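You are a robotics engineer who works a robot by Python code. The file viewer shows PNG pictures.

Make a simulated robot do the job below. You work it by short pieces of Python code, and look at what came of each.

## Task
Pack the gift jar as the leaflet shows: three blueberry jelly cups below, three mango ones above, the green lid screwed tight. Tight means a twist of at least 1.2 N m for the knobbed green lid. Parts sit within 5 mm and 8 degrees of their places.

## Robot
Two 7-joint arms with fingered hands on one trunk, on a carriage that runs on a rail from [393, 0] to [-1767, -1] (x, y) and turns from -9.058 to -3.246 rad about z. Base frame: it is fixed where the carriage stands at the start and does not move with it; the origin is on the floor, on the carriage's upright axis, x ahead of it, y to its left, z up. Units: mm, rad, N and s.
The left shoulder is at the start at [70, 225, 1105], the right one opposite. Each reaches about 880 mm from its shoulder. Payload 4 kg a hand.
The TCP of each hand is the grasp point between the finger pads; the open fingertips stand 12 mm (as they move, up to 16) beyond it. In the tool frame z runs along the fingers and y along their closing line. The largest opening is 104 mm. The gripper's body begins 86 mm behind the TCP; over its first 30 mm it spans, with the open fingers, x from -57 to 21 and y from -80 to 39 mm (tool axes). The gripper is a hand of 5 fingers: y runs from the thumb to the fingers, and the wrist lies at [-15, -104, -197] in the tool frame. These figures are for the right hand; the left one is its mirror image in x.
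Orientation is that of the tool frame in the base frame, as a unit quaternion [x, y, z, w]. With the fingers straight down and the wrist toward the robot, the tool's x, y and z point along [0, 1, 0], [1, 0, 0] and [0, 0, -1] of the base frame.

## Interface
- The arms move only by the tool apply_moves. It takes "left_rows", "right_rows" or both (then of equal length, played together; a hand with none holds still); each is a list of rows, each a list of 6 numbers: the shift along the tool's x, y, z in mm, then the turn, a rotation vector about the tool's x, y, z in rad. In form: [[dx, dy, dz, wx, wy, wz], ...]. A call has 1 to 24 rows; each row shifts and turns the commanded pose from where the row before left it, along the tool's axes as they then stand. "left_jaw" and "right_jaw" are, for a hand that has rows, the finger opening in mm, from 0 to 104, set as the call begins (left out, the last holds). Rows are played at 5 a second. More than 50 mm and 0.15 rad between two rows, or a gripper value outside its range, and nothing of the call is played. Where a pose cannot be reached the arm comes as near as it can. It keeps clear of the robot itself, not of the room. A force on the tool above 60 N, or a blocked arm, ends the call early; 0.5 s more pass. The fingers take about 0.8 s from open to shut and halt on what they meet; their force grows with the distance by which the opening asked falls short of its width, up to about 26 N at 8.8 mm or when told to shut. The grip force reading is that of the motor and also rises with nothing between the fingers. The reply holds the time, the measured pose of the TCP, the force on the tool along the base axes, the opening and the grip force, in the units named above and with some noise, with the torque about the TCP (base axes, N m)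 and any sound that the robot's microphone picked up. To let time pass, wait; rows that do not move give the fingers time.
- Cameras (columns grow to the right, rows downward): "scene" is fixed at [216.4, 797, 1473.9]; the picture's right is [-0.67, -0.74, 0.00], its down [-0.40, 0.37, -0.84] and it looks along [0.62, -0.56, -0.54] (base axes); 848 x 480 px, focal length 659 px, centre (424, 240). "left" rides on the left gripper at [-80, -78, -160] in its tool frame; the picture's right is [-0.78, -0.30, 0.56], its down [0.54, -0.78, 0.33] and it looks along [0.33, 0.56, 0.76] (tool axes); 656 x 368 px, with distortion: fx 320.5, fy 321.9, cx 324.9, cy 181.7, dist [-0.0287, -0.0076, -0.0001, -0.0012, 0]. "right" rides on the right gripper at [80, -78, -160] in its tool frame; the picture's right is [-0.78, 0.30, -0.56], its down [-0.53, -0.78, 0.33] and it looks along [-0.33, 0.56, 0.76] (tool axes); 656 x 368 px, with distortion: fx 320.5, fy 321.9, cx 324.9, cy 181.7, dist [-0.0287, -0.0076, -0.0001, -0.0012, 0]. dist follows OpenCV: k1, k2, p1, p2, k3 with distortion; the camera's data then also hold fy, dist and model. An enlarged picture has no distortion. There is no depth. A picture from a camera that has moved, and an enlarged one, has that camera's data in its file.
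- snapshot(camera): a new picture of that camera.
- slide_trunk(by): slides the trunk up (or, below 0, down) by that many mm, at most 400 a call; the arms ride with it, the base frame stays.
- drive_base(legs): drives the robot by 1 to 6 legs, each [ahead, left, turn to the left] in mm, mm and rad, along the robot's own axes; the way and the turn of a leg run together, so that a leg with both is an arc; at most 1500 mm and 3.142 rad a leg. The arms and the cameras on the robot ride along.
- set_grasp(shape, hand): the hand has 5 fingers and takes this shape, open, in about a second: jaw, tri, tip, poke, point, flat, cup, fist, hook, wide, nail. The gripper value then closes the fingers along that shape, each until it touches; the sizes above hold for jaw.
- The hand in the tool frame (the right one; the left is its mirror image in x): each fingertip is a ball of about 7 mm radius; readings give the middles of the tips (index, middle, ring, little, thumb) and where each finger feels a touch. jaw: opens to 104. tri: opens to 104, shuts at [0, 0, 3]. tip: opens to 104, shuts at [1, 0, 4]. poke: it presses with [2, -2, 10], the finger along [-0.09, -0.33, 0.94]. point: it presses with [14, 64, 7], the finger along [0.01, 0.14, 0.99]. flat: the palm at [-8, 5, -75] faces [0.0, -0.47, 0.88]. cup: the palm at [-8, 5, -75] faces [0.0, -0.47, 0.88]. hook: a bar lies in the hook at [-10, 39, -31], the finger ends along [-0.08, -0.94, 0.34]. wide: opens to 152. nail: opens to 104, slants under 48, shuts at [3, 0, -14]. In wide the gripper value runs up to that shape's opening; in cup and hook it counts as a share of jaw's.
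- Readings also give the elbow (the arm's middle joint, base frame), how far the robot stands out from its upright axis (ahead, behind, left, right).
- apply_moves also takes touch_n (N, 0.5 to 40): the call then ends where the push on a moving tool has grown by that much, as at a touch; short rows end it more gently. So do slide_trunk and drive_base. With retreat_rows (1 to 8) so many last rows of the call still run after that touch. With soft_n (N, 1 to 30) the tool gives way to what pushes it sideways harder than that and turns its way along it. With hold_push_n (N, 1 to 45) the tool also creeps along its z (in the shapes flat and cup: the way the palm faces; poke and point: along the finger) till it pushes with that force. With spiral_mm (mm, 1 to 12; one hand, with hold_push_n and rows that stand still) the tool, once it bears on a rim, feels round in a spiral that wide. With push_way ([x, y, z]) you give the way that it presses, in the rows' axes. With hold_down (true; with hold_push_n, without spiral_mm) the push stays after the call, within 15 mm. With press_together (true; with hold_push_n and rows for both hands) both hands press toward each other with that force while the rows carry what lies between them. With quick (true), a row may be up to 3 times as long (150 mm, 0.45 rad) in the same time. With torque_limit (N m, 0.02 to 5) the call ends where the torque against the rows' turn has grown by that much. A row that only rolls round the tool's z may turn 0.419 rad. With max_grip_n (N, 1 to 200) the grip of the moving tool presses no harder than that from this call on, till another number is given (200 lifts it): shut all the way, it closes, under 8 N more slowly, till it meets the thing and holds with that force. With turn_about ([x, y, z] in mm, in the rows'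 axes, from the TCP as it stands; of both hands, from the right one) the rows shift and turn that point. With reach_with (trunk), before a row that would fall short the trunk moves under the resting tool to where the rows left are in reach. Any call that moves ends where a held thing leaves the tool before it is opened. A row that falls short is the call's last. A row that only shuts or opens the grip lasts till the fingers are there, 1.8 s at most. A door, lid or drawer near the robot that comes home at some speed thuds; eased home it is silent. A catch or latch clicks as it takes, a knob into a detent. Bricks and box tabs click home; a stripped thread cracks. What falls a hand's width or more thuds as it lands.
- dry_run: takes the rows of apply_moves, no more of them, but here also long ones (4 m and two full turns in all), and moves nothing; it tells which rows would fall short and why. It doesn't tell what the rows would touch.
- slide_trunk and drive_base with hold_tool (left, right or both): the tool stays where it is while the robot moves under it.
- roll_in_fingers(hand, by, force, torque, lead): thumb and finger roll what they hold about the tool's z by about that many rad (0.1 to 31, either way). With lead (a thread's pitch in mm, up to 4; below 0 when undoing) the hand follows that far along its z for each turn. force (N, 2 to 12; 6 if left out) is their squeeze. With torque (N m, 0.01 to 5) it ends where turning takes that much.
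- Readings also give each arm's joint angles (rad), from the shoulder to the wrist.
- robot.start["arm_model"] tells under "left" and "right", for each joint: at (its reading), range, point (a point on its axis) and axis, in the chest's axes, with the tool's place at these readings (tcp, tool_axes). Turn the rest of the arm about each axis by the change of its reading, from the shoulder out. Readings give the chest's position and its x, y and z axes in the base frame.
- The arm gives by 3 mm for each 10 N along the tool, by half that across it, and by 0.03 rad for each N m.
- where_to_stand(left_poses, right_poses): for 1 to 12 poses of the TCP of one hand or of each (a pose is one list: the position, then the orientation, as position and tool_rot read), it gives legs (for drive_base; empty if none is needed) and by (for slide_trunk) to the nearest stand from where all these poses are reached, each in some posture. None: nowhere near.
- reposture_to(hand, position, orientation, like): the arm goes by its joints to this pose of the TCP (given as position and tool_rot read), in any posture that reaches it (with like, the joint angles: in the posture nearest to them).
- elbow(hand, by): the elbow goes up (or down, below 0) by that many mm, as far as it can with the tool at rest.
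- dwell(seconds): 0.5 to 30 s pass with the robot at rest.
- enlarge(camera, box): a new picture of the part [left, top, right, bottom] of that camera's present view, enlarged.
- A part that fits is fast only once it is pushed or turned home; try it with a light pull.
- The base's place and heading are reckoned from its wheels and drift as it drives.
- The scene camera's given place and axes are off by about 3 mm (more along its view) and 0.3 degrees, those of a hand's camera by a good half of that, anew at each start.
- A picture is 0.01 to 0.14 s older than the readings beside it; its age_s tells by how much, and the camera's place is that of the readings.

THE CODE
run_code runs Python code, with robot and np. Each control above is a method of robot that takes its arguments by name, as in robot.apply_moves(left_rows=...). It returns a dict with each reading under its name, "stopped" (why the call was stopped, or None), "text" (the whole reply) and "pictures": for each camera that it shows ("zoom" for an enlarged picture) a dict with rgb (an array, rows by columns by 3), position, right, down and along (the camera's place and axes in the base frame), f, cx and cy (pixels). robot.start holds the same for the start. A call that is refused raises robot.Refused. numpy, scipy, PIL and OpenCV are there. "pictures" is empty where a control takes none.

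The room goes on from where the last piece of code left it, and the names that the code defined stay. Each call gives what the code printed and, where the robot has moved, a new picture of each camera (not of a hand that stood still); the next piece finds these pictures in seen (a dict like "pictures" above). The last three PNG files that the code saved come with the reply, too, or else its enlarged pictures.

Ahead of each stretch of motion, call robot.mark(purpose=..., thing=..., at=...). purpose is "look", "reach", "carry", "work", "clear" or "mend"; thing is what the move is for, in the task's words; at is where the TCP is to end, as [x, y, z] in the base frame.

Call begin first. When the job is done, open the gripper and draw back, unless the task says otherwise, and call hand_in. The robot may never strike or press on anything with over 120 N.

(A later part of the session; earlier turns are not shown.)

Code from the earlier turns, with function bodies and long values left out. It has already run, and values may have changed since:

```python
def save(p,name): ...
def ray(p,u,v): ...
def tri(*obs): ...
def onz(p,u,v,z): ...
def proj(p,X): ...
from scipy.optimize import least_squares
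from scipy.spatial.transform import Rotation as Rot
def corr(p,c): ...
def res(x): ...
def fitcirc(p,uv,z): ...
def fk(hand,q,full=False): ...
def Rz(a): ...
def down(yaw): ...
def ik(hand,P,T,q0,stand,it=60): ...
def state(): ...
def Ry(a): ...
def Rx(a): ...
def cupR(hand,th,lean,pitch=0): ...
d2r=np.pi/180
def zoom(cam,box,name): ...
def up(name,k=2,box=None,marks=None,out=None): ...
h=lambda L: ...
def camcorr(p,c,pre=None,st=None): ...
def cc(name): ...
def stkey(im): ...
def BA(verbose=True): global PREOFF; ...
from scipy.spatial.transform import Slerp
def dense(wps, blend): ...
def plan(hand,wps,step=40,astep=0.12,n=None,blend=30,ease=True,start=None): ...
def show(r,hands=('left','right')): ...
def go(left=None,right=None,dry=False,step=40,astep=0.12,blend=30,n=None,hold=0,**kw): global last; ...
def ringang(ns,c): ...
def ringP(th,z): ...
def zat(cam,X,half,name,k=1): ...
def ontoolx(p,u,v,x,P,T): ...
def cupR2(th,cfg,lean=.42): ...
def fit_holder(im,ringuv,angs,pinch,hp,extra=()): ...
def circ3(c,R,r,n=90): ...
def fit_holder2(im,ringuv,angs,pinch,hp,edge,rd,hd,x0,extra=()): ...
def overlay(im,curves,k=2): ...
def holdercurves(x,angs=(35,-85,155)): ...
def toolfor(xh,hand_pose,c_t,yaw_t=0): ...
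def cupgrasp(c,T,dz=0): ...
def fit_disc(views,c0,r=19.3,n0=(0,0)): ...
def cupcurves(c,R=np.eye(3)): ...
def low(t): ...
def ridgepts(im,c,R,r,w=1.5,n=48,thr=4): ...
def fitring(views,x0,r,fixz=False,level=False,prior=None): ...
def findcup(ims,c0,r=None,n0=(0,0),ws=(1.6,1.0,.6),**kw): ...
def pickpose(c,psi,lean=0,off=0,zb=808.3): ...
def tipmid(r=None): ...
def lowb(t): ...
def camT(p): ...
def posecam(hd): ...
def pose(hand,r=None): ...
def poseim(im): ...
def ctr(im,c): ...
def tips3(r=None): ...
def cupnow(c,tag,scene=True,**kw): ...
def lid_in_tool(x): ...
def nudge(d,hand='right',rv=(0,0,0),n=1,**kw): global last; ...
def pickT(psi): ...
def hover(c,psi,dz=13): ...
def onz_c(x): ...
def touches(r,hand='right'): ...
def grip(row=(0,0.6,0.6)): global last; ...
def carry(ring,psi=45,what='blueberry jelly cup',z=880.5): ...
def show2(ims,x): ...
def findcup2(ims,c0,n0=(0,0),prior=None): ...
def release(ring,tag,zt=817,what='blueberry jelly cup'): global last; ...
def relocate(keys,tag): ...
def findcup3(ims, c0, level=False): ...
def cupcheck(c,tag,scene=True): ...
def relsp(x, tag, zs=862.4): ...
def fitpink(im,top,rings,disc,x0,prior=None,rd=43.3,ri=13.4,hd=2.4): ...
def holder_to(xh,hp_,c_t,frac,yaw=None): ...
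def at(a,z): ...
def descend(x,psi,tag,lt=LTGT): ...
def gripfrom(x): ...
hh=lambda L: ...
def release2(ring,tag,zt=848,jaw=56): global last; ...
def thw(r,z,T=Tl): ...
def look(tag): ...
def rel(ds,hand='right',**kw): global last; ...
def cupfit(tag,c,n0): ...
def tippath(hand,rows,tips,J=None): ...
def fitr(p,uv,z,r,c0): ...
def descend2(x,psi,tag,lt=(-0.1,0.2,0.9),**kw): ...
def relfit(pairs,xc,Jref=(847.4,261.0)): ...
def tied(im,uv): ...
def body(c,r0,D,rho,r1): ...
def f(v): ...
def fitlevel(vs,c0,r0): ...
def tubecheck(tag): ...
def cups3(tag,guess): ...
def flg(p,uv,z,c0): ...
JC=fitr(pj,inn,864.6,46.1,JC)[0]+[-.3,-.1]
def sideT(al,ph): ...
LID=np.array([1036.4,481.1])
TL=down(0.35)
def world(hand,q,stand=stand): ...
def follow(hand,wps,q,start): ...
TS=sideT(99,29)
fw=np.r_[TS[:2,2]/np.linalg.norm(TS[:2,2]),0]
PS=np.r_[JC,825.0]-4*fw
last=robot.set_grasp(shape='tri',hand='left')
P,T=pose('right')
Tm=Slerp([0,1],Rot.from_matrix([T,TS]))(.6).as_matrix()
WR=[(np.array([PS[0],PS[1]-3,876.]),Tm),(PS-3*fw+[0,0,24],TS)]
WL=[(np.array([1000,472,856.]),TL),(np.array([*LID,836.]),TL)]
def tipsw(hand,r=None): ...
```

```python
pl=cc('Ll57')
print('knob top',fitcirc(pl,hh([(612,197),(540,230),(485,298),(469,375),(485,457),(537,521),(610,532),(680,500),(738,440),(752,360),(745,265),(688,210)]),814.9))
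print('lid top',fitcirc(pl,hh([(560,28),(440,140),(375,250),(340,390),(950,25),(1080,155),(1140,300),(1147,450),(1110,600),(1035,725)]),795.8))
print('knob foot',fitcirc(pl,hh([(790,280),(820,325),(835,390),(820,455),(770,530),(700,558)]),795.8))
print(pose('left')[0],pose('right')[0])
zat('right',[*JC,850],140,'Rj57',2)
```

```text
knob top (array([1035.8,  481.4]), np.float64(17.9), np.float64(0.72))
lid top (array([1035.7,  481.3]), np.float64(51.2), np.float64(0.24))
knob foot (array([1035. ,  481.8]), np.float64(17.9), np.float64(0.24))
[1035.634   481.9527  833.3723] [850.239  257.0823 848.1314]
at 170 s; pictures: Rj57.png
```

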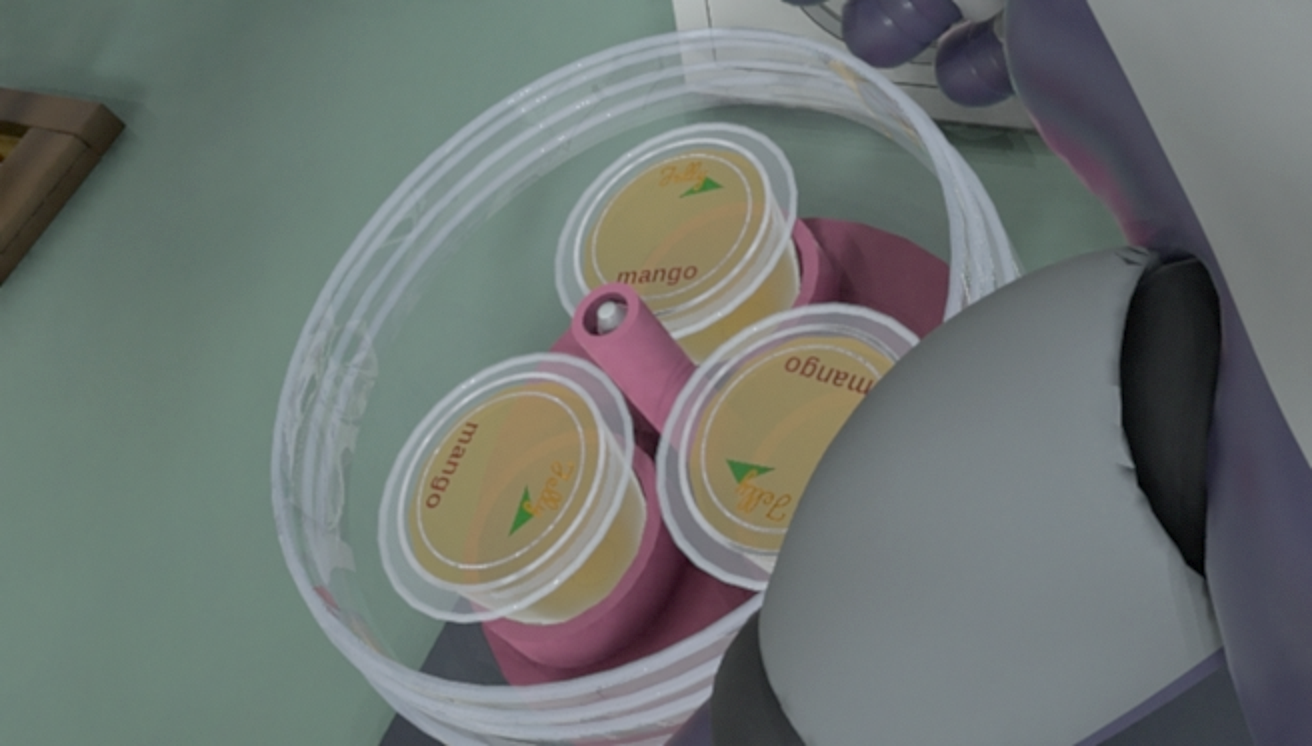

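```python
pr=cc('Rj57')
outer=hh([(700,29),(600,52),(500,102),(400,188),(320,295),(278,410),(274,510),(300,595),(800,38),(880,72)])
inner=hh([(945,200),(950,280),(760,596),(680,643),(580,676),(480,685),(400,665),(345,625)])
print(fitr(pr,outer,864.4,47.7,JC),fitr(pr,inner,864.6,46.1,JC))
TS=sideT(100.5,29);fw=np.r_[TS[:2,2]/np.linalg.norm(TS[:2,2]),0];PS=np.r_[JC,824.0]-4*fw
PL=np.array([1035.0,481.1,808.8])
robot.mark(purpose='reach',thing='green lid and gift jar',at=PL.round(1).tolist())
go(left=[(PL,TL)],right=[(PS,TS)],n=5,touch_n=6,right_jaw=116,left_jaw=50)
print(tipsw('right').round(0));print(tipsw('left').round(0))
zat('right',[*JC,845],150,'Rj58',2);zat('left',[*LID,806],110,'Ll58')
```

```text
(array([847.7, 261.9]), np.float64(0.53)) (array([848.1, 262.4]), np.float64(0.37))
t 172.0 stopped stopped in row 5 (right hand): the held thing left the tool; the commanded pose is now the measured one
left pos [1036.5, 481.9, 815.0] F [0.0, 0.5, -0.2] M [0.0, 0.0, 0.0] gap 49.4 grip 0.1 q [1.477, 0.464, -1.751, 0.677, 1.405, -0.768, 0.482] tips [-8.6, 32.1, 4.3] [-0.2, -32.8, 2.4]
right pos [851.2, 257.1, 830.4] F [-0.6, -0.3, -0.4] M [0.02, 0.0, -0.04] gap 114.1 grip 12.4 q [0.859, 0.372, -1.262, 1.689, -2.862, 0.602, -1.19] tips [6.7, 60.6, -0.2] [0.0, -51.9, 2.2]
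  > right_touch: [[7.9, 51.5, -18.1], -, -, -, [-0.4, -45.3, 2.3]]
  > left joints allow a turn about the tool's z of: [0.349, -0.698]
  > right joints allow a turn about the tool's z of: [5.585, -2.793]
  > stopped in row 5 (right hand): the held thing left the tool; the commanded pose is now the measured one
left miss [1.2 0.2 6.6] [-0.002 -0.003  0.003]
right miss [0.7 0.3 6.4] [-0.     0.001 -0.008]
[[909. 272. 836.]
 [913. 264. 821.]
 [917. 254. 807.]
 [919. 228. 803.]
 [799. 251. 829.]]
[[1069.  484.  811.]
 [1063.  501.  811.]
 [1021.  503.  871.]
 [1017.  512.  876.]
 [1005.  470.  813.]]
at 172 s; pictures: scene, right, left, Rj58.png, Ll58.png
```

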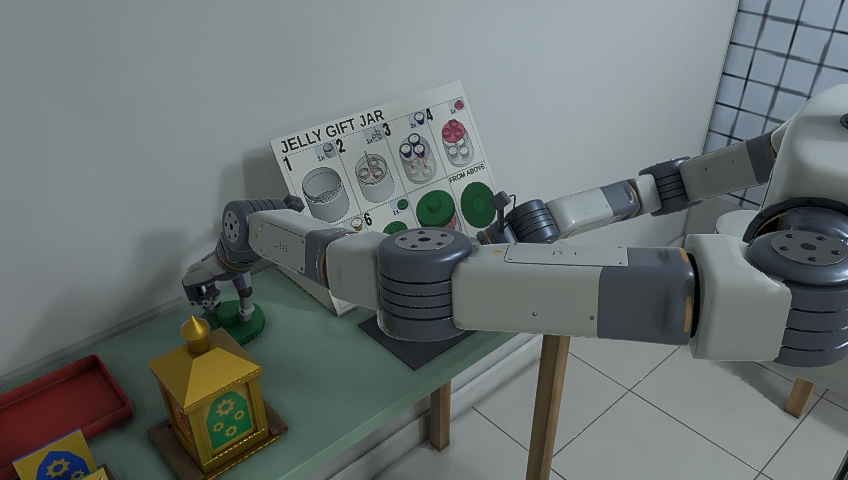

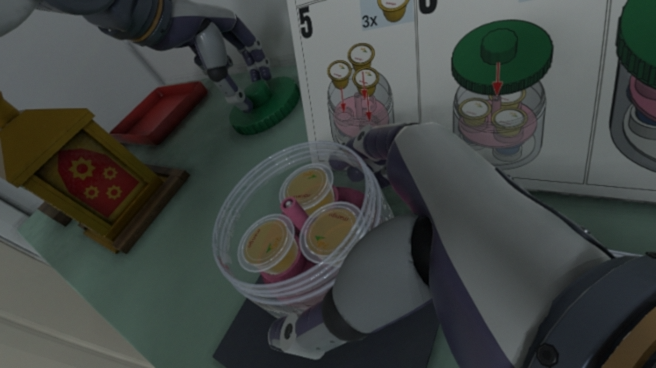

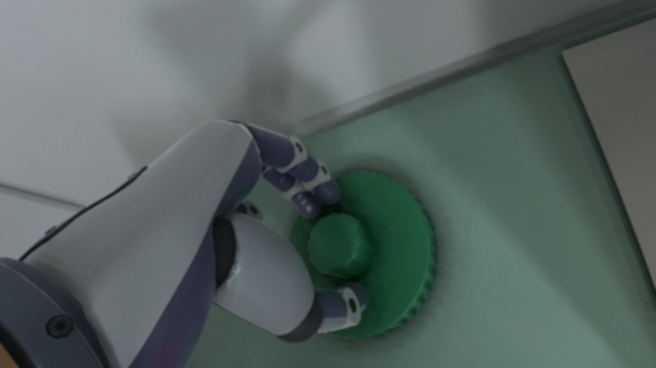

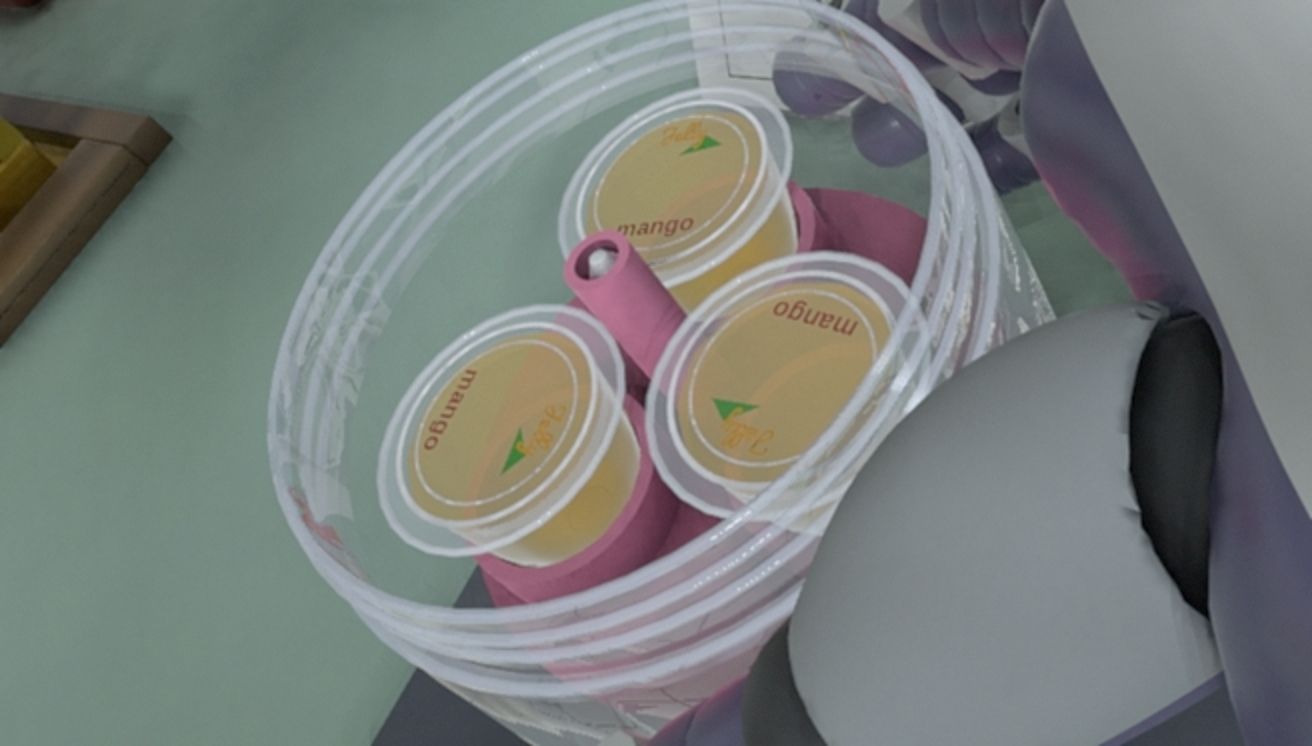

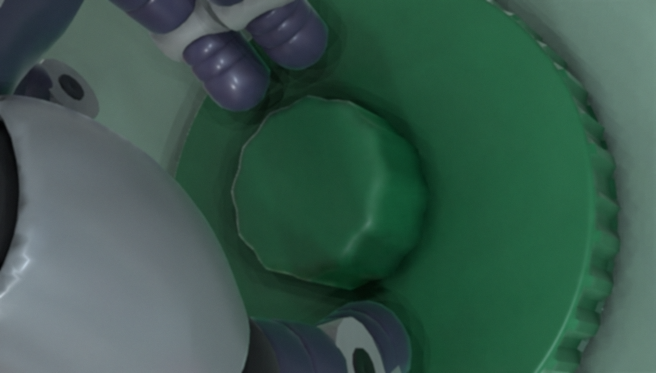

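```python
print(last['text']);pr=cc('Rj58')
def rimfit(im,outer,inner,c0):
    p=cc(im)
    def f(v):
        R=Rot.from_rotvec([v[3],v[4],0]).as_matrix();o_=[]
        for uv,r in ((outer,47.7),(inner,46.1)):
            for u,w in uv:
                o,d=ray(p,u,w);o=R.T@(o-v[:3]);d=R.T@d;X=o-d*o[2]/d[2];o_.append(np.linalg.norm(X[:2])-r)
        return o_
    s=least_squares(f,[*c0,0,0],x_scale=[1,1,1,.02,.02]);print(im,'rim',s.x[:3].round(1),'tilt',(s.x[3:]/d2r).round(1),np.abs(s.fun).max().round(2));return s.x
o57=hh([(700,29),(600,52),(500,102),(400,188),(320,295),(278,410),(274,510),(300,595),(800,38),(880,72)]);i57=hh([(945,200),(950,280),(760,596),(680,643),(580,676),(480,685),(400,665),(345,625)])
rimfit('Rj57',o57,i57,[848,262,864.5])
o58=hh([(660,3),(560,33),(460,95),(370,180),(300,290),(268,400),(275,490),(310,560),(830,8),(890,45)]);i58=hh([(925,130),(930,210),(915,285),(870,375),(800,460),(710,530),(610,582),(500,607),(420,602),(360,580)])
rimfit('Rj58',o58,i58,[855,262,864.5])
print(fitr(pr,o58,864.4,47.7,JC),fitr(pr,i58,864.6,46.1,JC))
zat('scene',[835,270,790],70,'Sj58')
```

```text
time_s: 172.0
left_position: [1036.5, 481.9, 815.0]
left_tool_rot: [0.573, 0.82, 0.0, 0.003]
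left_contact_force: [0.0, 0.5, -0.2]
left_moment: [0.0, 0.0, 0.0]
left_finger_gap: 49.4
left_gripper_force: 0.1
left_shape: tri
left_fingertips: [[-8.6, 32.1, 4.3], [9.5, 32.5, 4.4], [25.3, -7.1, -55.5], [35.4, -7.7, -61.1], [-0.2, -32.8, 2.4]]
left_joint angles: [1.477, 0.464, -1.751, 0.677, 1.405, -0.768, 0.482]
left_elbow: [618.3, 434.8, 1076.0]
right_position: [851.2, 257.1, 830.4]
right_tool_rot: [0.554, 0.66, 0.325, -0.389]
right_contact_force: [-0.6, -0.3, -0.4]
right_moment: [0.02, 0.0, -0.04]
right_finger_gap: 114.1
right_gripper_force: 12.4
right_shape: wide
right_fingertips: [[6.7, 60.6, -0.2], [-10.5, 63.0, 0.0], [-27.7, 65.0, -2.8], [-43.6, 62.0, -23.2], [0.0, -51.9, 2.2]]
right_touch: [[7.9, 51.5, -18.1], -, -, -, [-0.4, -45.3, 2.3]]
right_joint angles: [0.859, 0.372, -1.262, 1.689, -2.862, 0.602, -1.19]
right_elbow: [713.3, -249.3, 899.6]
left joints allow a turn about the tool's z of: [0.349, -0.698]
right joints allow a turn about the tool's z of: [5.585, -2.793]
trunk travel left (down, up): [-602.0, 338.0]
robot x, y, heading: [326.2, 1.1, 0.225]
stands out: [863.0, 2284.0, 636.0, 400.0]
chest position: [327.8, 0.1, 1107.0]
chest axes: [[0.975, 0.2222, 0.0001], [-0.2222, 0.975, -0.0001], [-0.0001, 0.0001, 1.0]]
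stopped in row 5 (right hand): the held thing left the tool; the commanded pose is now the measured one
Rj57 rim [848.4 263.2 863.3] tilt [ 0.1 -0.1] 0.33
Rj58 rim [853.1 264.9 864. ] tilt [0.8 0.3] 0.63
(array([852.8, 265.1]), np.float64(0.94)) (array([852.9, 264.2]), np.float64(0.24))
at 172 s; pictures: Sj58.png
```

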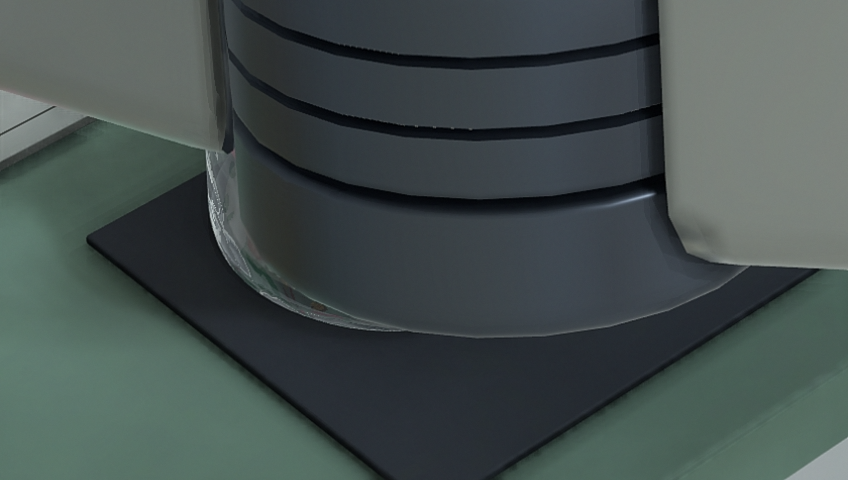

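```python
JC=np.array([853.0,264.6])
TS=sideT(100.5,27);fw=np.r_[TS[:2,2]/np.linalg.norm(TS[:2,2]),0];PS=np.r_[JC,826.0]-13*fw
robot.mark(purpose='reach',thing='green lid and gift jar',at=PL.round(1).tolist())
A={h_+'_rows':[[0]*6]+plan(h_,[w],n=2) for h_,w in (('left',(PL,TL)),('right',(PS,TS)))}
last=robot.apply_moves(**A,right_jaw=126);show(last)
print(pose('left')[0]-PL,pose('right')[0]-PS);print(tipsw('right').round(0));print(tipsw('left').round(1))
zat('right',[*JC,845],150,'Rj59',2);zat('left',[*LID,806],110,'Ll59')
```

```text
t 173.9 stopped None
left pos [1034.5, 482.0, 808.7] F [-0.5, -0.6, -0.3] M [-0.02, 0.01, 0.02] gap 49.4 grip 0.2 q [1.468, 0.468, -1.752, 0.684, 1.398, -0.757, 0.492] tips [-8.6, 32.1, 4.3] [-0.2, -32.8, 2.4]
right pos [854.4, 251.0, 826.3] F [-0.5, -0.2, -0.3] M [-0.02, -0.04, 0.0] gap 126.3 grip 0.0 q [0.817, 0.382, -1.218, 1.674, -2.845, 0.545, -1.236] tips [5.8, 69.3, -4.4] [0.0, -70.5, -3.9]
  > left joints allow a turn about the tool's z of: [0.349, -0.698]
  > right joints allow a turn about the tool's z of: [5.76, -2.618]
[-0.7045  0.2533 -0.7634] [ 0.834  -2.0824  0.6806]
[[925. 261. 834.]
 [927. 254. 818.]
 [930. 244. 806.]
 [931. 218. 800.]
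 [787. 234. 828.]]
[[1067.4  484.4  803.8]
 [1061.5  501.5  803.7]
 [1018.8  502.6  863.5]
 [1014.7  511.9  869.1]
 [1003.6  469.8  805.6]]
at 174 s; pictures: scene, right, left, Rj59.png, Ll59.png
```

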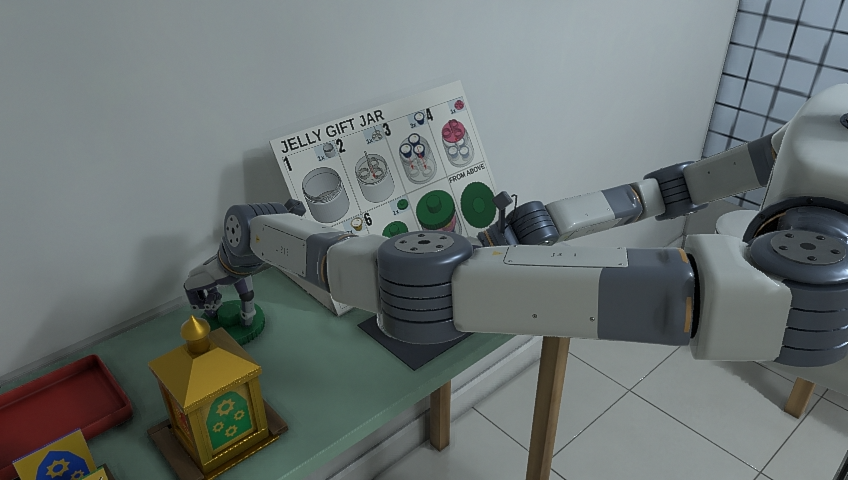

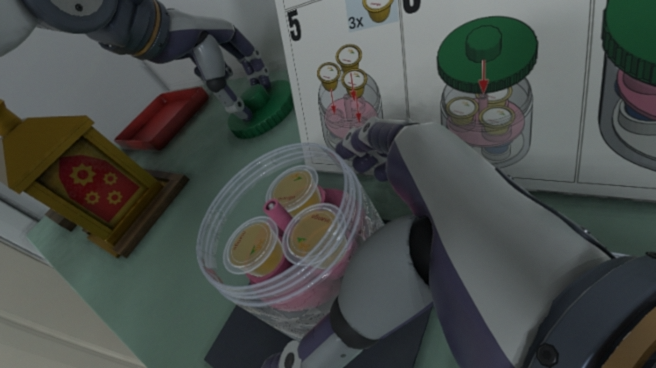

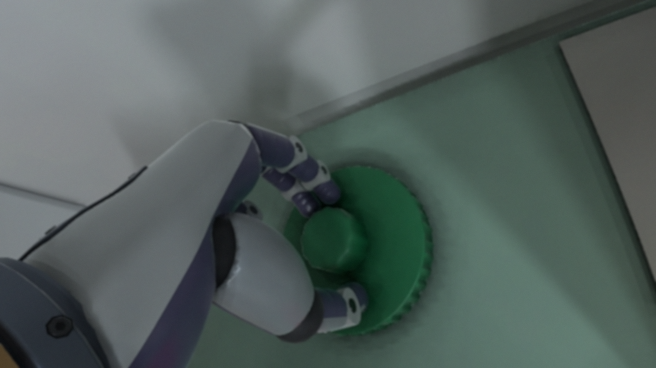

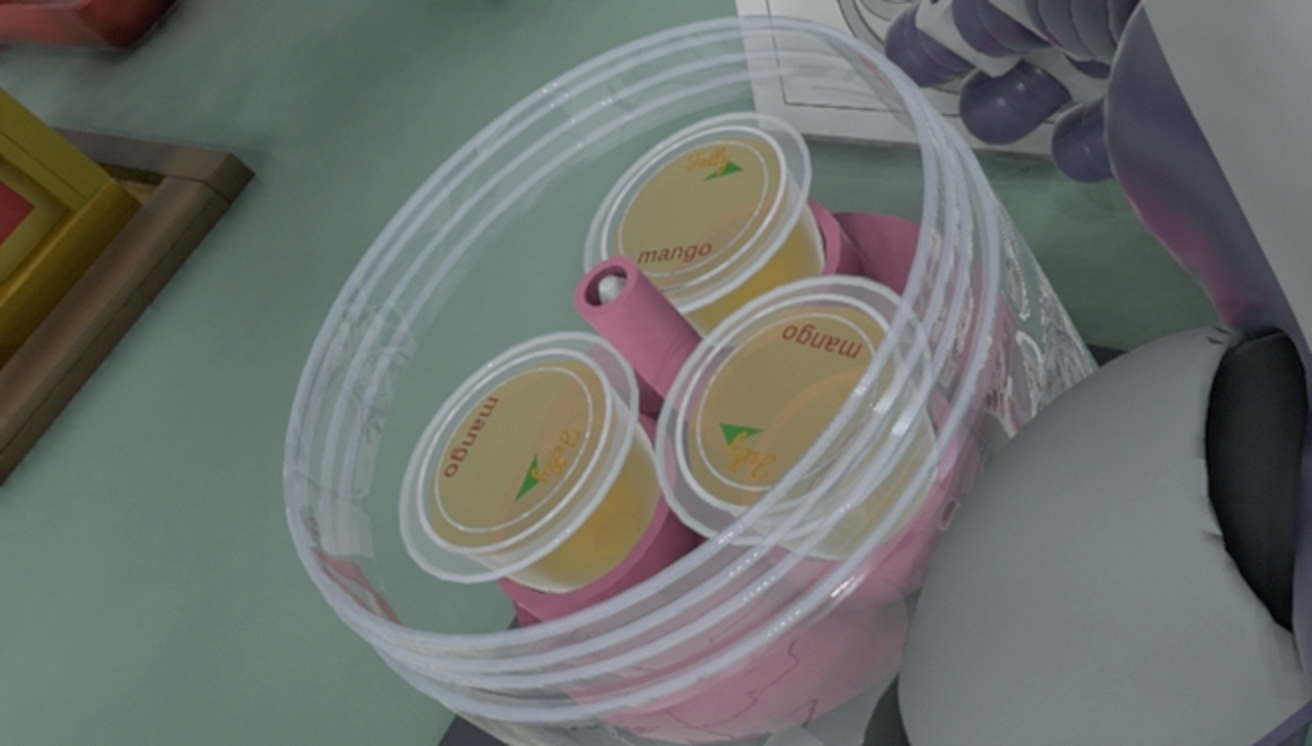

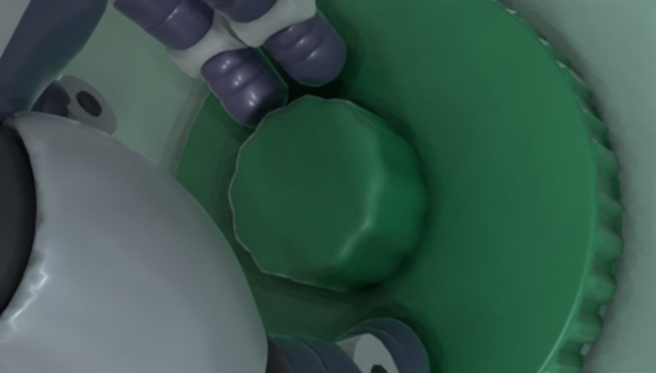

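```python
o=hh([(760,15),(660,32),(560,78),(460,155),(370,255),(310,360),(284,460),(292,545),(850,35)]);i_=hh([(922,170),(915,260),(880,350),(820,440),(740,520),(640,590),(540,627),(450,634),(380,615)])
v=rimfit('Rj59',o,i_,[853,264,864.5]);P,T=pose('right');c=fitr(cc('Rj59'),i_,864.6,46.1,JC)[0];d=np.r_[c,0]-P;print(c,'delta',(d@fw).round(1),'side',(d@T[:,1]).round(1))
sh=np.clip(d@fw-12.5,-3,3)*fw
robot.mark(purpose='reach',thing='green lid and gift jar',at=PL.round(1).tolist())
last=robot.apply_moves(left_rows=[[0]*6]*4,right_rows=[[*(T.T@sh).tolist(),0,0,0]]+[[0]*6]*3,left_jaw=0,right_jaw=60,max_grip_n=200);show(last)
print(last['right_fingertips'],last['left_fingertips'])
zat('right',[*JC,845],150,'Rj60',2);zat('left',[*LID,806],130,'Ll60',2)
```

```text
Rj59 rim [853.6 263.1 864.1] tilt [-0.3 -0.2] 0.52
[853.6 262.8] delta 13.3 side -0.2
t 175.8 stopped None
left pos [1034.7, 481.9, 808.6] F [-0.1, 0.4, 0.1] M [-0.01, -0.04, 0.04] gap 24.9 grip 26.2 q [1.468, 0.468, -1.752, 0.684, 1.398, -0.757, 0.492] tips [-9.5, 20.6, 3.7] [-0.6, -22.2, 3.3]
right pos [855.1, 251.3, 826.6] F [0.9, -0.5, -0.2] M [0.01, 0.01, 0.03] gap 89.2 grip 26.1 q [0.799, 0.377, -1.196, 1.672, -2.813, 0.545, -1.285] tips [6.5, 50.2, 4.4] [0.9, -55.2, 3.1]
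  > left_mean force: [-0.3, 0.03, 0.31]
  > left_touch: [[-8.4, 17.2, 4.2], [5.9, 16.3, 4.7], -, -, [0.0, -16.6, 3.1]]
  > right_mean force: [0.22, -0.28, -0.12]
  > right_touch: [[6.2, 46.1, 4.1], [-10.6, 44.4, 4.7], [-26.4, 40.4, 3.1], -, [1.5, -48.6, 0.6]]
  > left joints allow a turn about the tool's z of: [0.349, -0.698]
  > right joints allow a turn about the tool's z of: [4.887, -2.618]
[[6.5, 50.2, 4.4], [-10.5, 48.8, 3.3], [-27.8, 44.3, 0.2], [-41.9, 42.7, -12.6], [0.9, -55.2, 3.1]] [[-9.5, 20.6, 3.7], [8.4, 19.5, 3.7], [25.0, -6.9, -63.1], [35.8, -8.0, -68.0], [-0.6, -22.2, 3.3]]
at 176 s; pictures: scene, right, left, Rj60.png, Ll60.png
```

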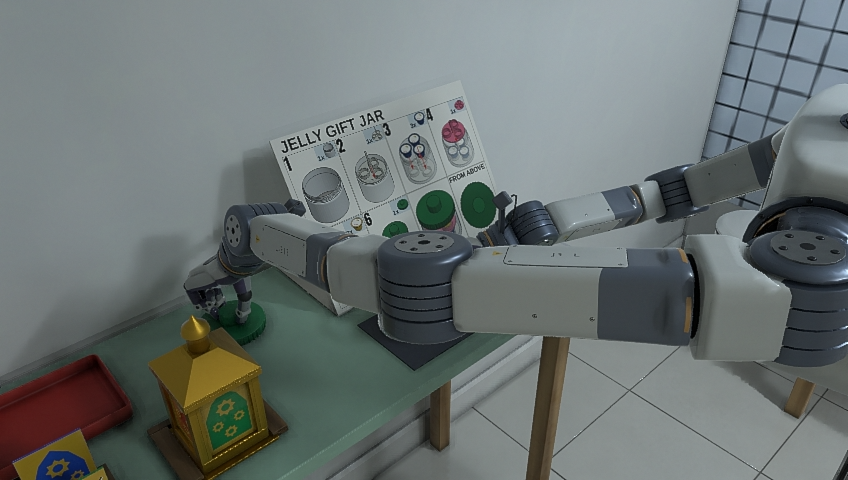

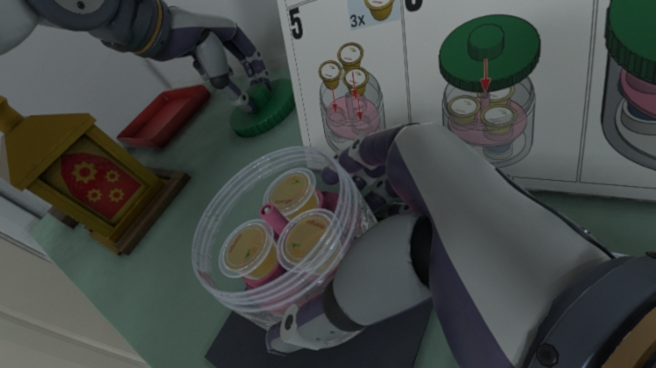

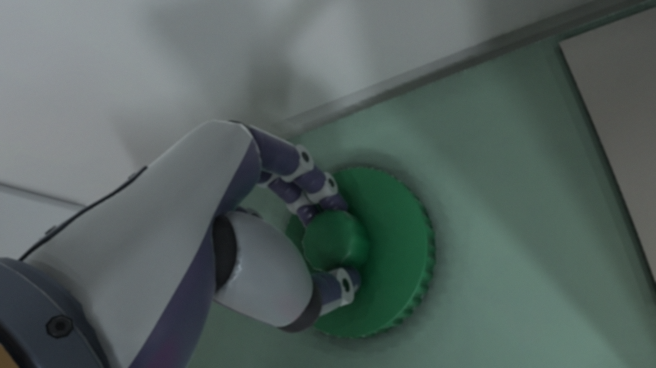

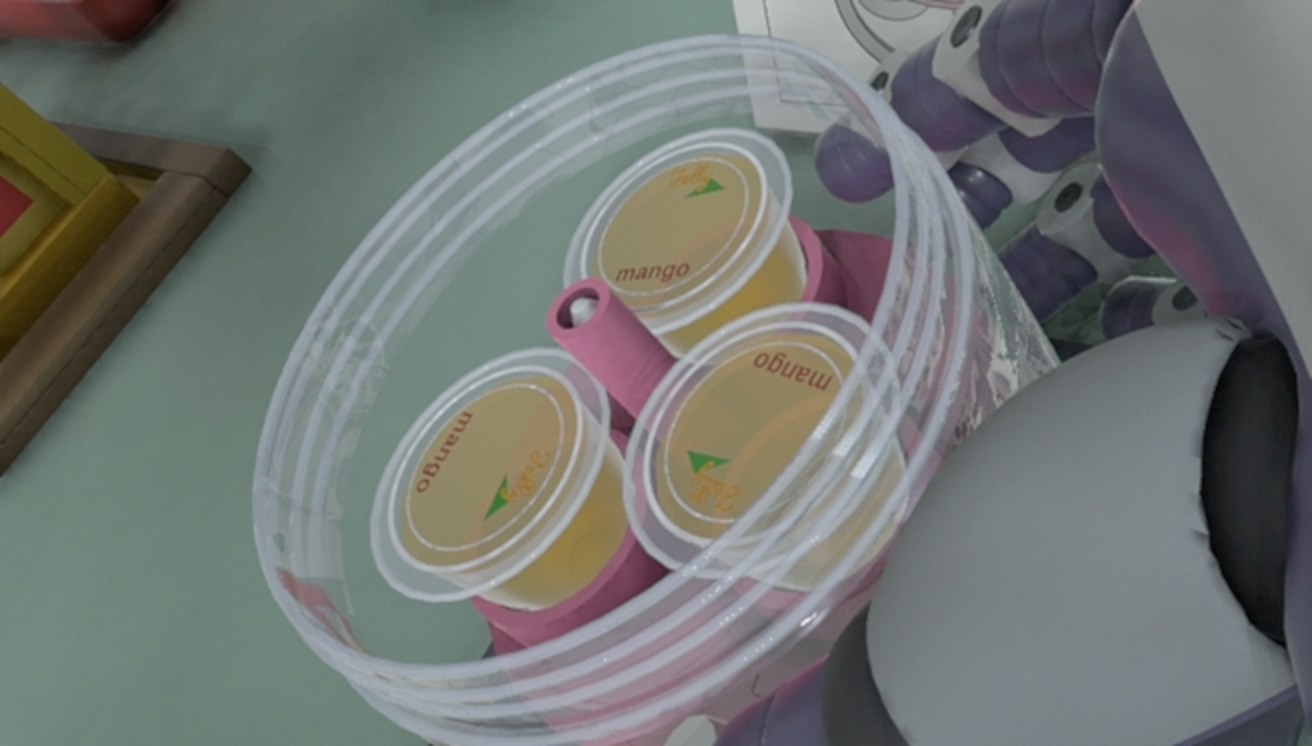

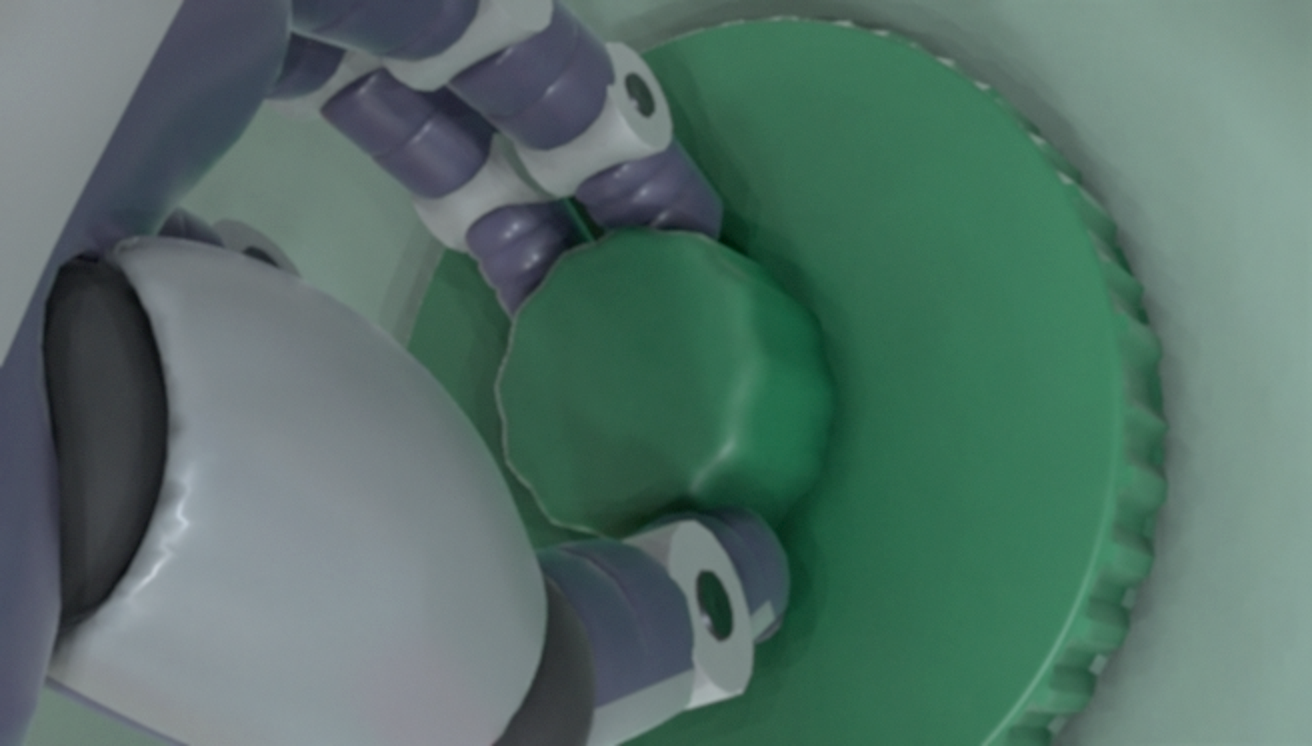

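```python
o=hh([(730,35),(630,52),(530,99),(430,178),(340,282),(280,390),(253,490),(261,575),(820,55)]);i_=hh([(893,190),(886,285),(851,376),(791,467),(711,548),(611,619),(511,657),(420,664),(350,645)])
v=rimfit('Rj60',o,i_,[851,263,864.5]);c=fitr(cc('Rj60'),i_,864.6,46.1,JC)[0];print(c,fitr(cc('Rj60'),o,864.4,47.7,JC))
def lidfit(views,c0,r=51.2):
    x,R,e=fit_disc(views,c0,r);print('lid',x[:3].round(1),(x[3:]/d2r).round(1),round(e,2));return x,R
LTOP=hh([(650,52),(730,25),(810,22),(900,43),(985,100),(1055,185),(1100,290),(1118,400),(1105,520),(1060,640),(985,742),(437,270),(412,345)])
xl,Rl=lidfit([('Ll60',LTOP)],[1035,481,795.8]);cl=fitr(cc('Ll60'),LTOP,795.8,51.2,LID);print(cl)
P,T=pose('left');LL=T.T@(np.r_[cl[0],795.8]-P);print('lid top in tool',LL.round(1),'tool z',T[:,2].round(3));NL=T.T@np.array([0,0,1.])
qL=np.array(last['left_joint angles']);stand=(327.8,0.224,1107)
st=pose('left')
for ps0 in (0.35,1.0,1.6,2.2):
    q,e,mn=follow('left',[(np.array([930,420,920.]),down(min(ps0,.6))),(np.array([851,263,882.]),down(ps0))],qL,st);print('start',ps0,q.round(2),round(e,3),round(mn,2))
    s_=''
    for ps in np.arange(ps0,-4.3,-0.1):
        q,e,mg=ik('left',[851,263,882.],down(ps),q,stand)
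        if e>2e-3 or mg<0.04: break
        if abs(ps*10%8)<.99 : s_+=f' {ps:.1f}:{world("left",q,stand)[2][3].round(0)}'
    print('   ends',round(ps,2),q.round(2),s_)
```

```text
Rj60 rim [848.9 264.6 864.8] tilt [-0.2 -0.3] 0.54
[849.  264.7] (array([849.3, 265.1]), np.float64(0.67))
lid [1034.7  481.4  792.6] [-0.  -1.3] 0.3
(array([1033.4,  480.3]), np.float64(1.23))
lid top in tool [-0.5 -1.4 12.2] tool z [ 0.003 -0.    -1.   ]
start 0.35 [ 1.73  0.7  -1.85  1.95  0.96 -1.27  1.53] 0.001 0.56
   ends -2.95 [ 1.61  0.26 -1.77  0.9   2.1  -1.98 -2.49]  0.0:[ 542.  511. 1144.] -0.8:[ 524.  524. 1134.] -1.6:[ 569.  492. 1101.] -2.4:[ 630.  423. 1099.]
start 1.0 [ 1.73  0.5  -1.86  1.81  1.1  -1.66  2.1 ] 0.0 0.35
   ends -3.0 [ 1.62  0.25 -1.8   0.9   2.1  -1.98 -2.54]  0.8:[ 597.  460. 1153.] 0.0:[ 539.  512. 1151.] -0.8:[ 526.  522. 1137.] -1.6:[ 573.  488. 1104.] -2.4:[ 633.  418. 1103.]
start 1.6 [ 1.71  0.34 -1.85  1.55  1.35 -1.89  2.53] 0.001 0.12
   ends -3.0 [ 1.62  0.25 -1.8   0.9   2.1  -1.98 -2.54]  1.6:[ 641.  401. 1147.]
start 2.2 [ 1.71  0.23 -1.89  1.25  1.67 -1.98  2.93] 0.001 0.03
   ends 2.2 [ 1.71  0.23 -1.89  1.25  1.67 -1.98  2.93]
at 176 s; pictures: none, as the robot has not moved
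```

```python
JC=np.array([849.1,264.8]);LL=np.array([0.2,0.3,12.5])
P,T=pose('left');TJ=down(0.8);PJ=np.r_[JC,899.5]-TJ@np.r_[LL[:2],0]
WL=[(P+[-4,0,34],T),(np.array([935,425,905.]),down(0.55)),(np.array([853,280,914.]),TJ),(PJ,TJ)]
print(robot.dry_run(left_rows=plan('left',WL,32,0.12,blend=14))['text'])
robot.mark(purpose='carry',thing='green lid',at=PJ.round(1).tolist())
go(left=WL,step=32,blend=14)
zat('right',[*JC,868],170,'Rj61',2);zat('left',[*JC,875],150,'Lj61',2)
```

```text
every row is in reach
left fingertips at the last pose, as now bent (base frame): [[870.0, 273.0, 896.0], [858.0, 285.0, 897.0], [827.0, 278.0, 964.0], [819.0, 285.0, 969.0], [834.0, 249.0, 898.0]]
t 178.8 stopped None
left pos [848.4, 265.4, 902.0] F [-0.8, -0.1, -0.8] M [0.03, 0.03, -0.03] gap 24.4 grip 26.0 q [1.761, 0.576, -1.834, 1.881, 1.063, -1.573, 1.909] tips [-9.7, 20.8, 4.1] [-0.6, -22.2, 3.3]
  > left_touch: [[-7.8, 18.0, 3.7], [6.4, 15.4, 3.6], -, -, [-1.1, -17.7, 2.9]]
  > right_touch: [[6.1, 45.5, 4.7], [-11.4, 44.4, 4.3], [-26.6, 40.1, 2.9], -, [0.5, -49.2, -1.0]]
  > left joints allow a turn about the tool's z of: [4.363, -1.571]
left miss [-0.7  0.6  1.6] [-0.001  0.005 -0.003]
at 179 s; pictures: scene, left, Rj61.png, Lj61.png
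```

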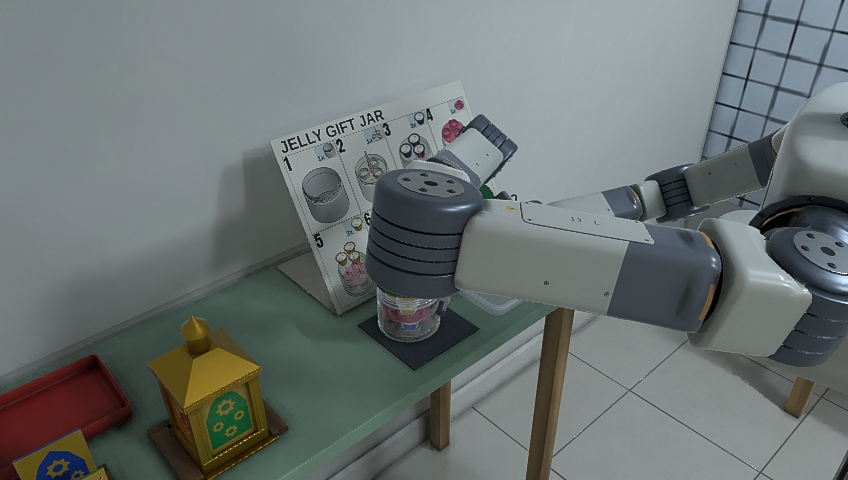

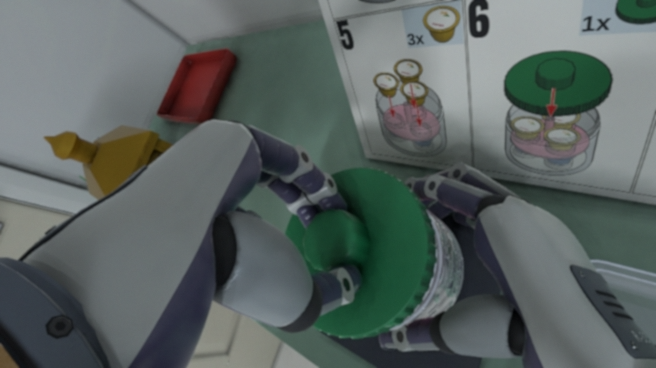

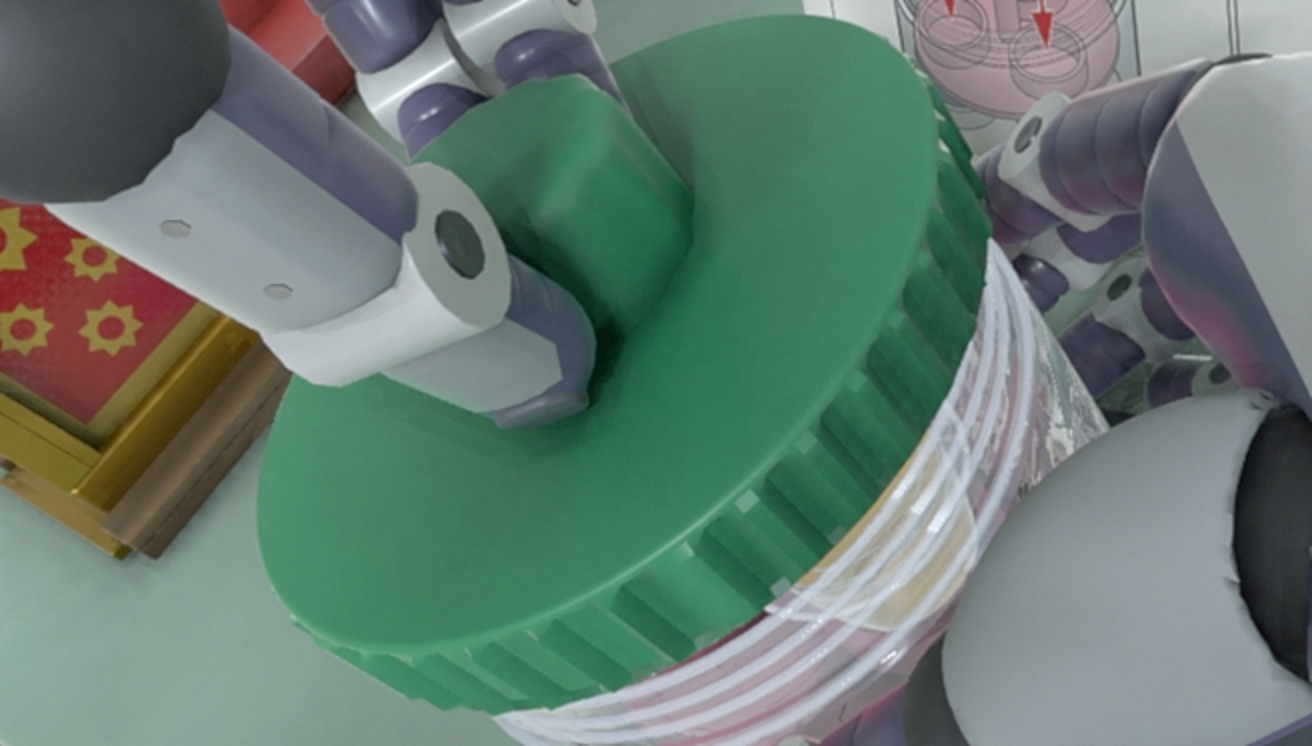

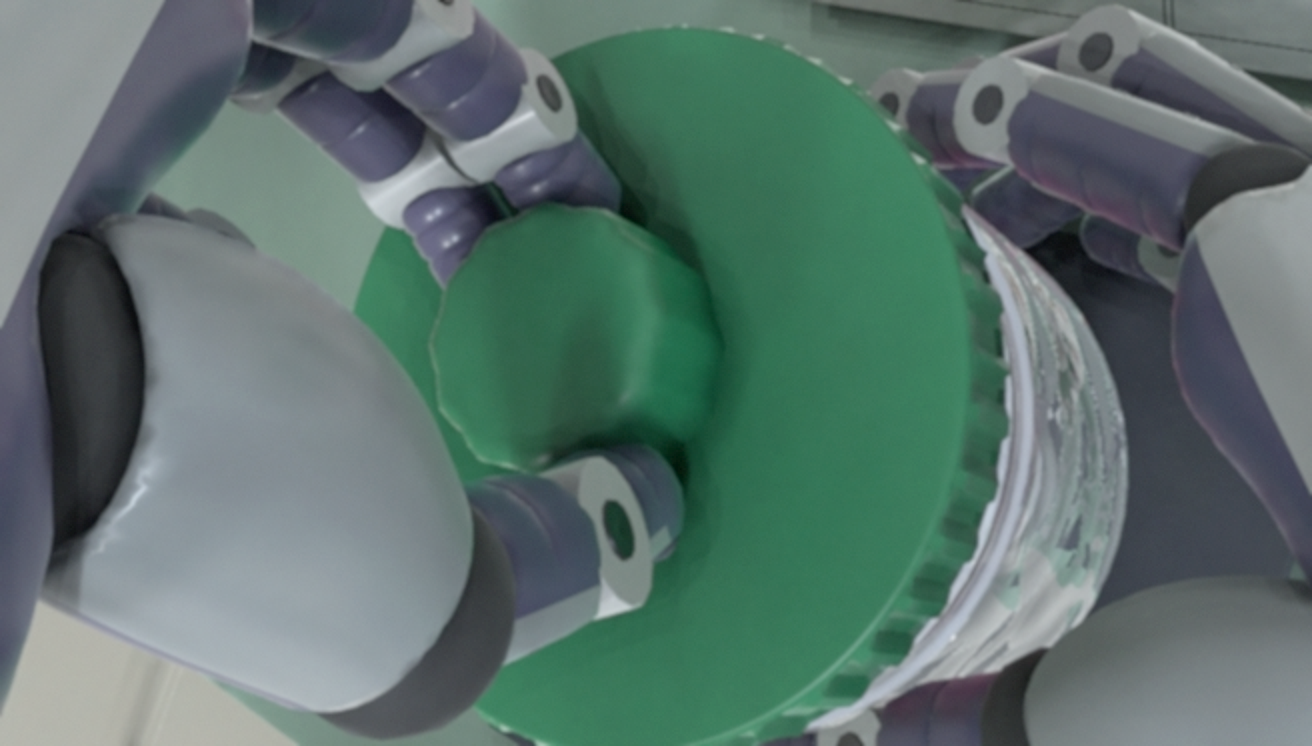

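```python
RT=hh([(612,65),(700,28),(790,15),(860,27),(915,70),(937,150),(918,240),(870,345),(790,450),(690,535),(590,595),(480,636),(380,651),(310,632),(270,580),(258,505),(270,430),(290,380)])
LT=hh([(560,55),(620,34),(700,29),(780,50),(860,105),(925,190),(960,290),(968,390),(947,500),(900,600),(830,680),(740,735),(385,230),(358,300),(490,720)])
x1,R1=lidfit([('Rj61',RT)],[849,265,889]);x2,R2=lidfit([('Lj61',LT)],[849,265,889]);x3,R3=lidfit([('Rj61',RT),('Lj61',LT)],[849,265,889])
print(fitlevel([('Rj61',RT),('Lj61',LT)],[849,265,889],51.2))
for z in (888,889,890): print(z,fitcirc(cc('Rj61'),RT,z),fitcirc(cc('Lj61'),LT,z))
print('rim',fitr(cc('Rj61'),hh([(987,290),(965,365),(930,450),(880,525),(810,590),(730,642),(640,683),(560,706)]),864.6,46.1,JC))
print(pose('left')[0],pose('right')[0])
```

```text
lid [849.4 263.1 889.1] [0.1 0.7] 0.58
lid [847.8 263.8 887.8] [-0.2 -0.5] 0.27
lid [848.7 263.1 889.1] [-0.4  0.6] 1.42
(array([848.4, 262.1, 889.9,  50.5]), np.float64(0.98))
888 (array([849.8, 264.9]), np.float64(51.8), np.float64(1.0)) (array([847.9, 263.7]), np.float64(51.1), np.float64(0.32))
889 (array([849.2, 263.3]), np.float64(51.2), np.float64(0.98)) (array([848. , 263.1]), np.float64(50.8), np.float64(0.32))
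890 (array([848.6, 261.8]), np.float64(50.5), np.float64(0.97)) (array([848. , 262.4]), np.float64(50.5), np.float64(0.32))
rim (array([849.9, 263.7]), np.float64(1.49))
[848.3841 265.063  901.1425] [854.86   250.4641 827.4393]
at 179 s; pictures: none, as the robot has not moved
```

```python
a,b=cc('Rj60'),cc('Rj61');print(a['position'],b['position'],a['along'],b['along'],a['right'],b['right'],a['f'],b['f'],a['cx'],b['cx'])
def toCam(p,X): return np.array([p['right'],p['down'],p['along']])@(np.array(X)-p['position'])
def fromCam(p,x): return np.array([p['right'],p['down'],p['along']]).T@x+p['position']
print('rim of 60 in frame 61',fromCam(b,toCam(a,[849.1,264.8,864.6])).round(1))
Jb=fromCam(b,toCam(a,[849.1,264.8,864.6]))
overlay('Rj61',[circ3(Jb,np.eye(3),46.1,120),circ3(x1[:3],R1,51.2,120),circ3(x1[:3]-[0,0,15],R1,53,120)])
```

```text
[797.9771 131.3771 972.613 ] [797.9781 131.4772 972.9132] [ 0.4469  0.6191 -0.6458] [ 0.4467  0.6188 -0.6462] [ 0.448  -0.7798 -0.4373] [ 0.4472 -0.78   -0.4377] 691.5 607.4 415.8 454.8
rim of 60 in frame 61 [849.1 264.9 864.9]
at 179 s; pictures: ov.png
```

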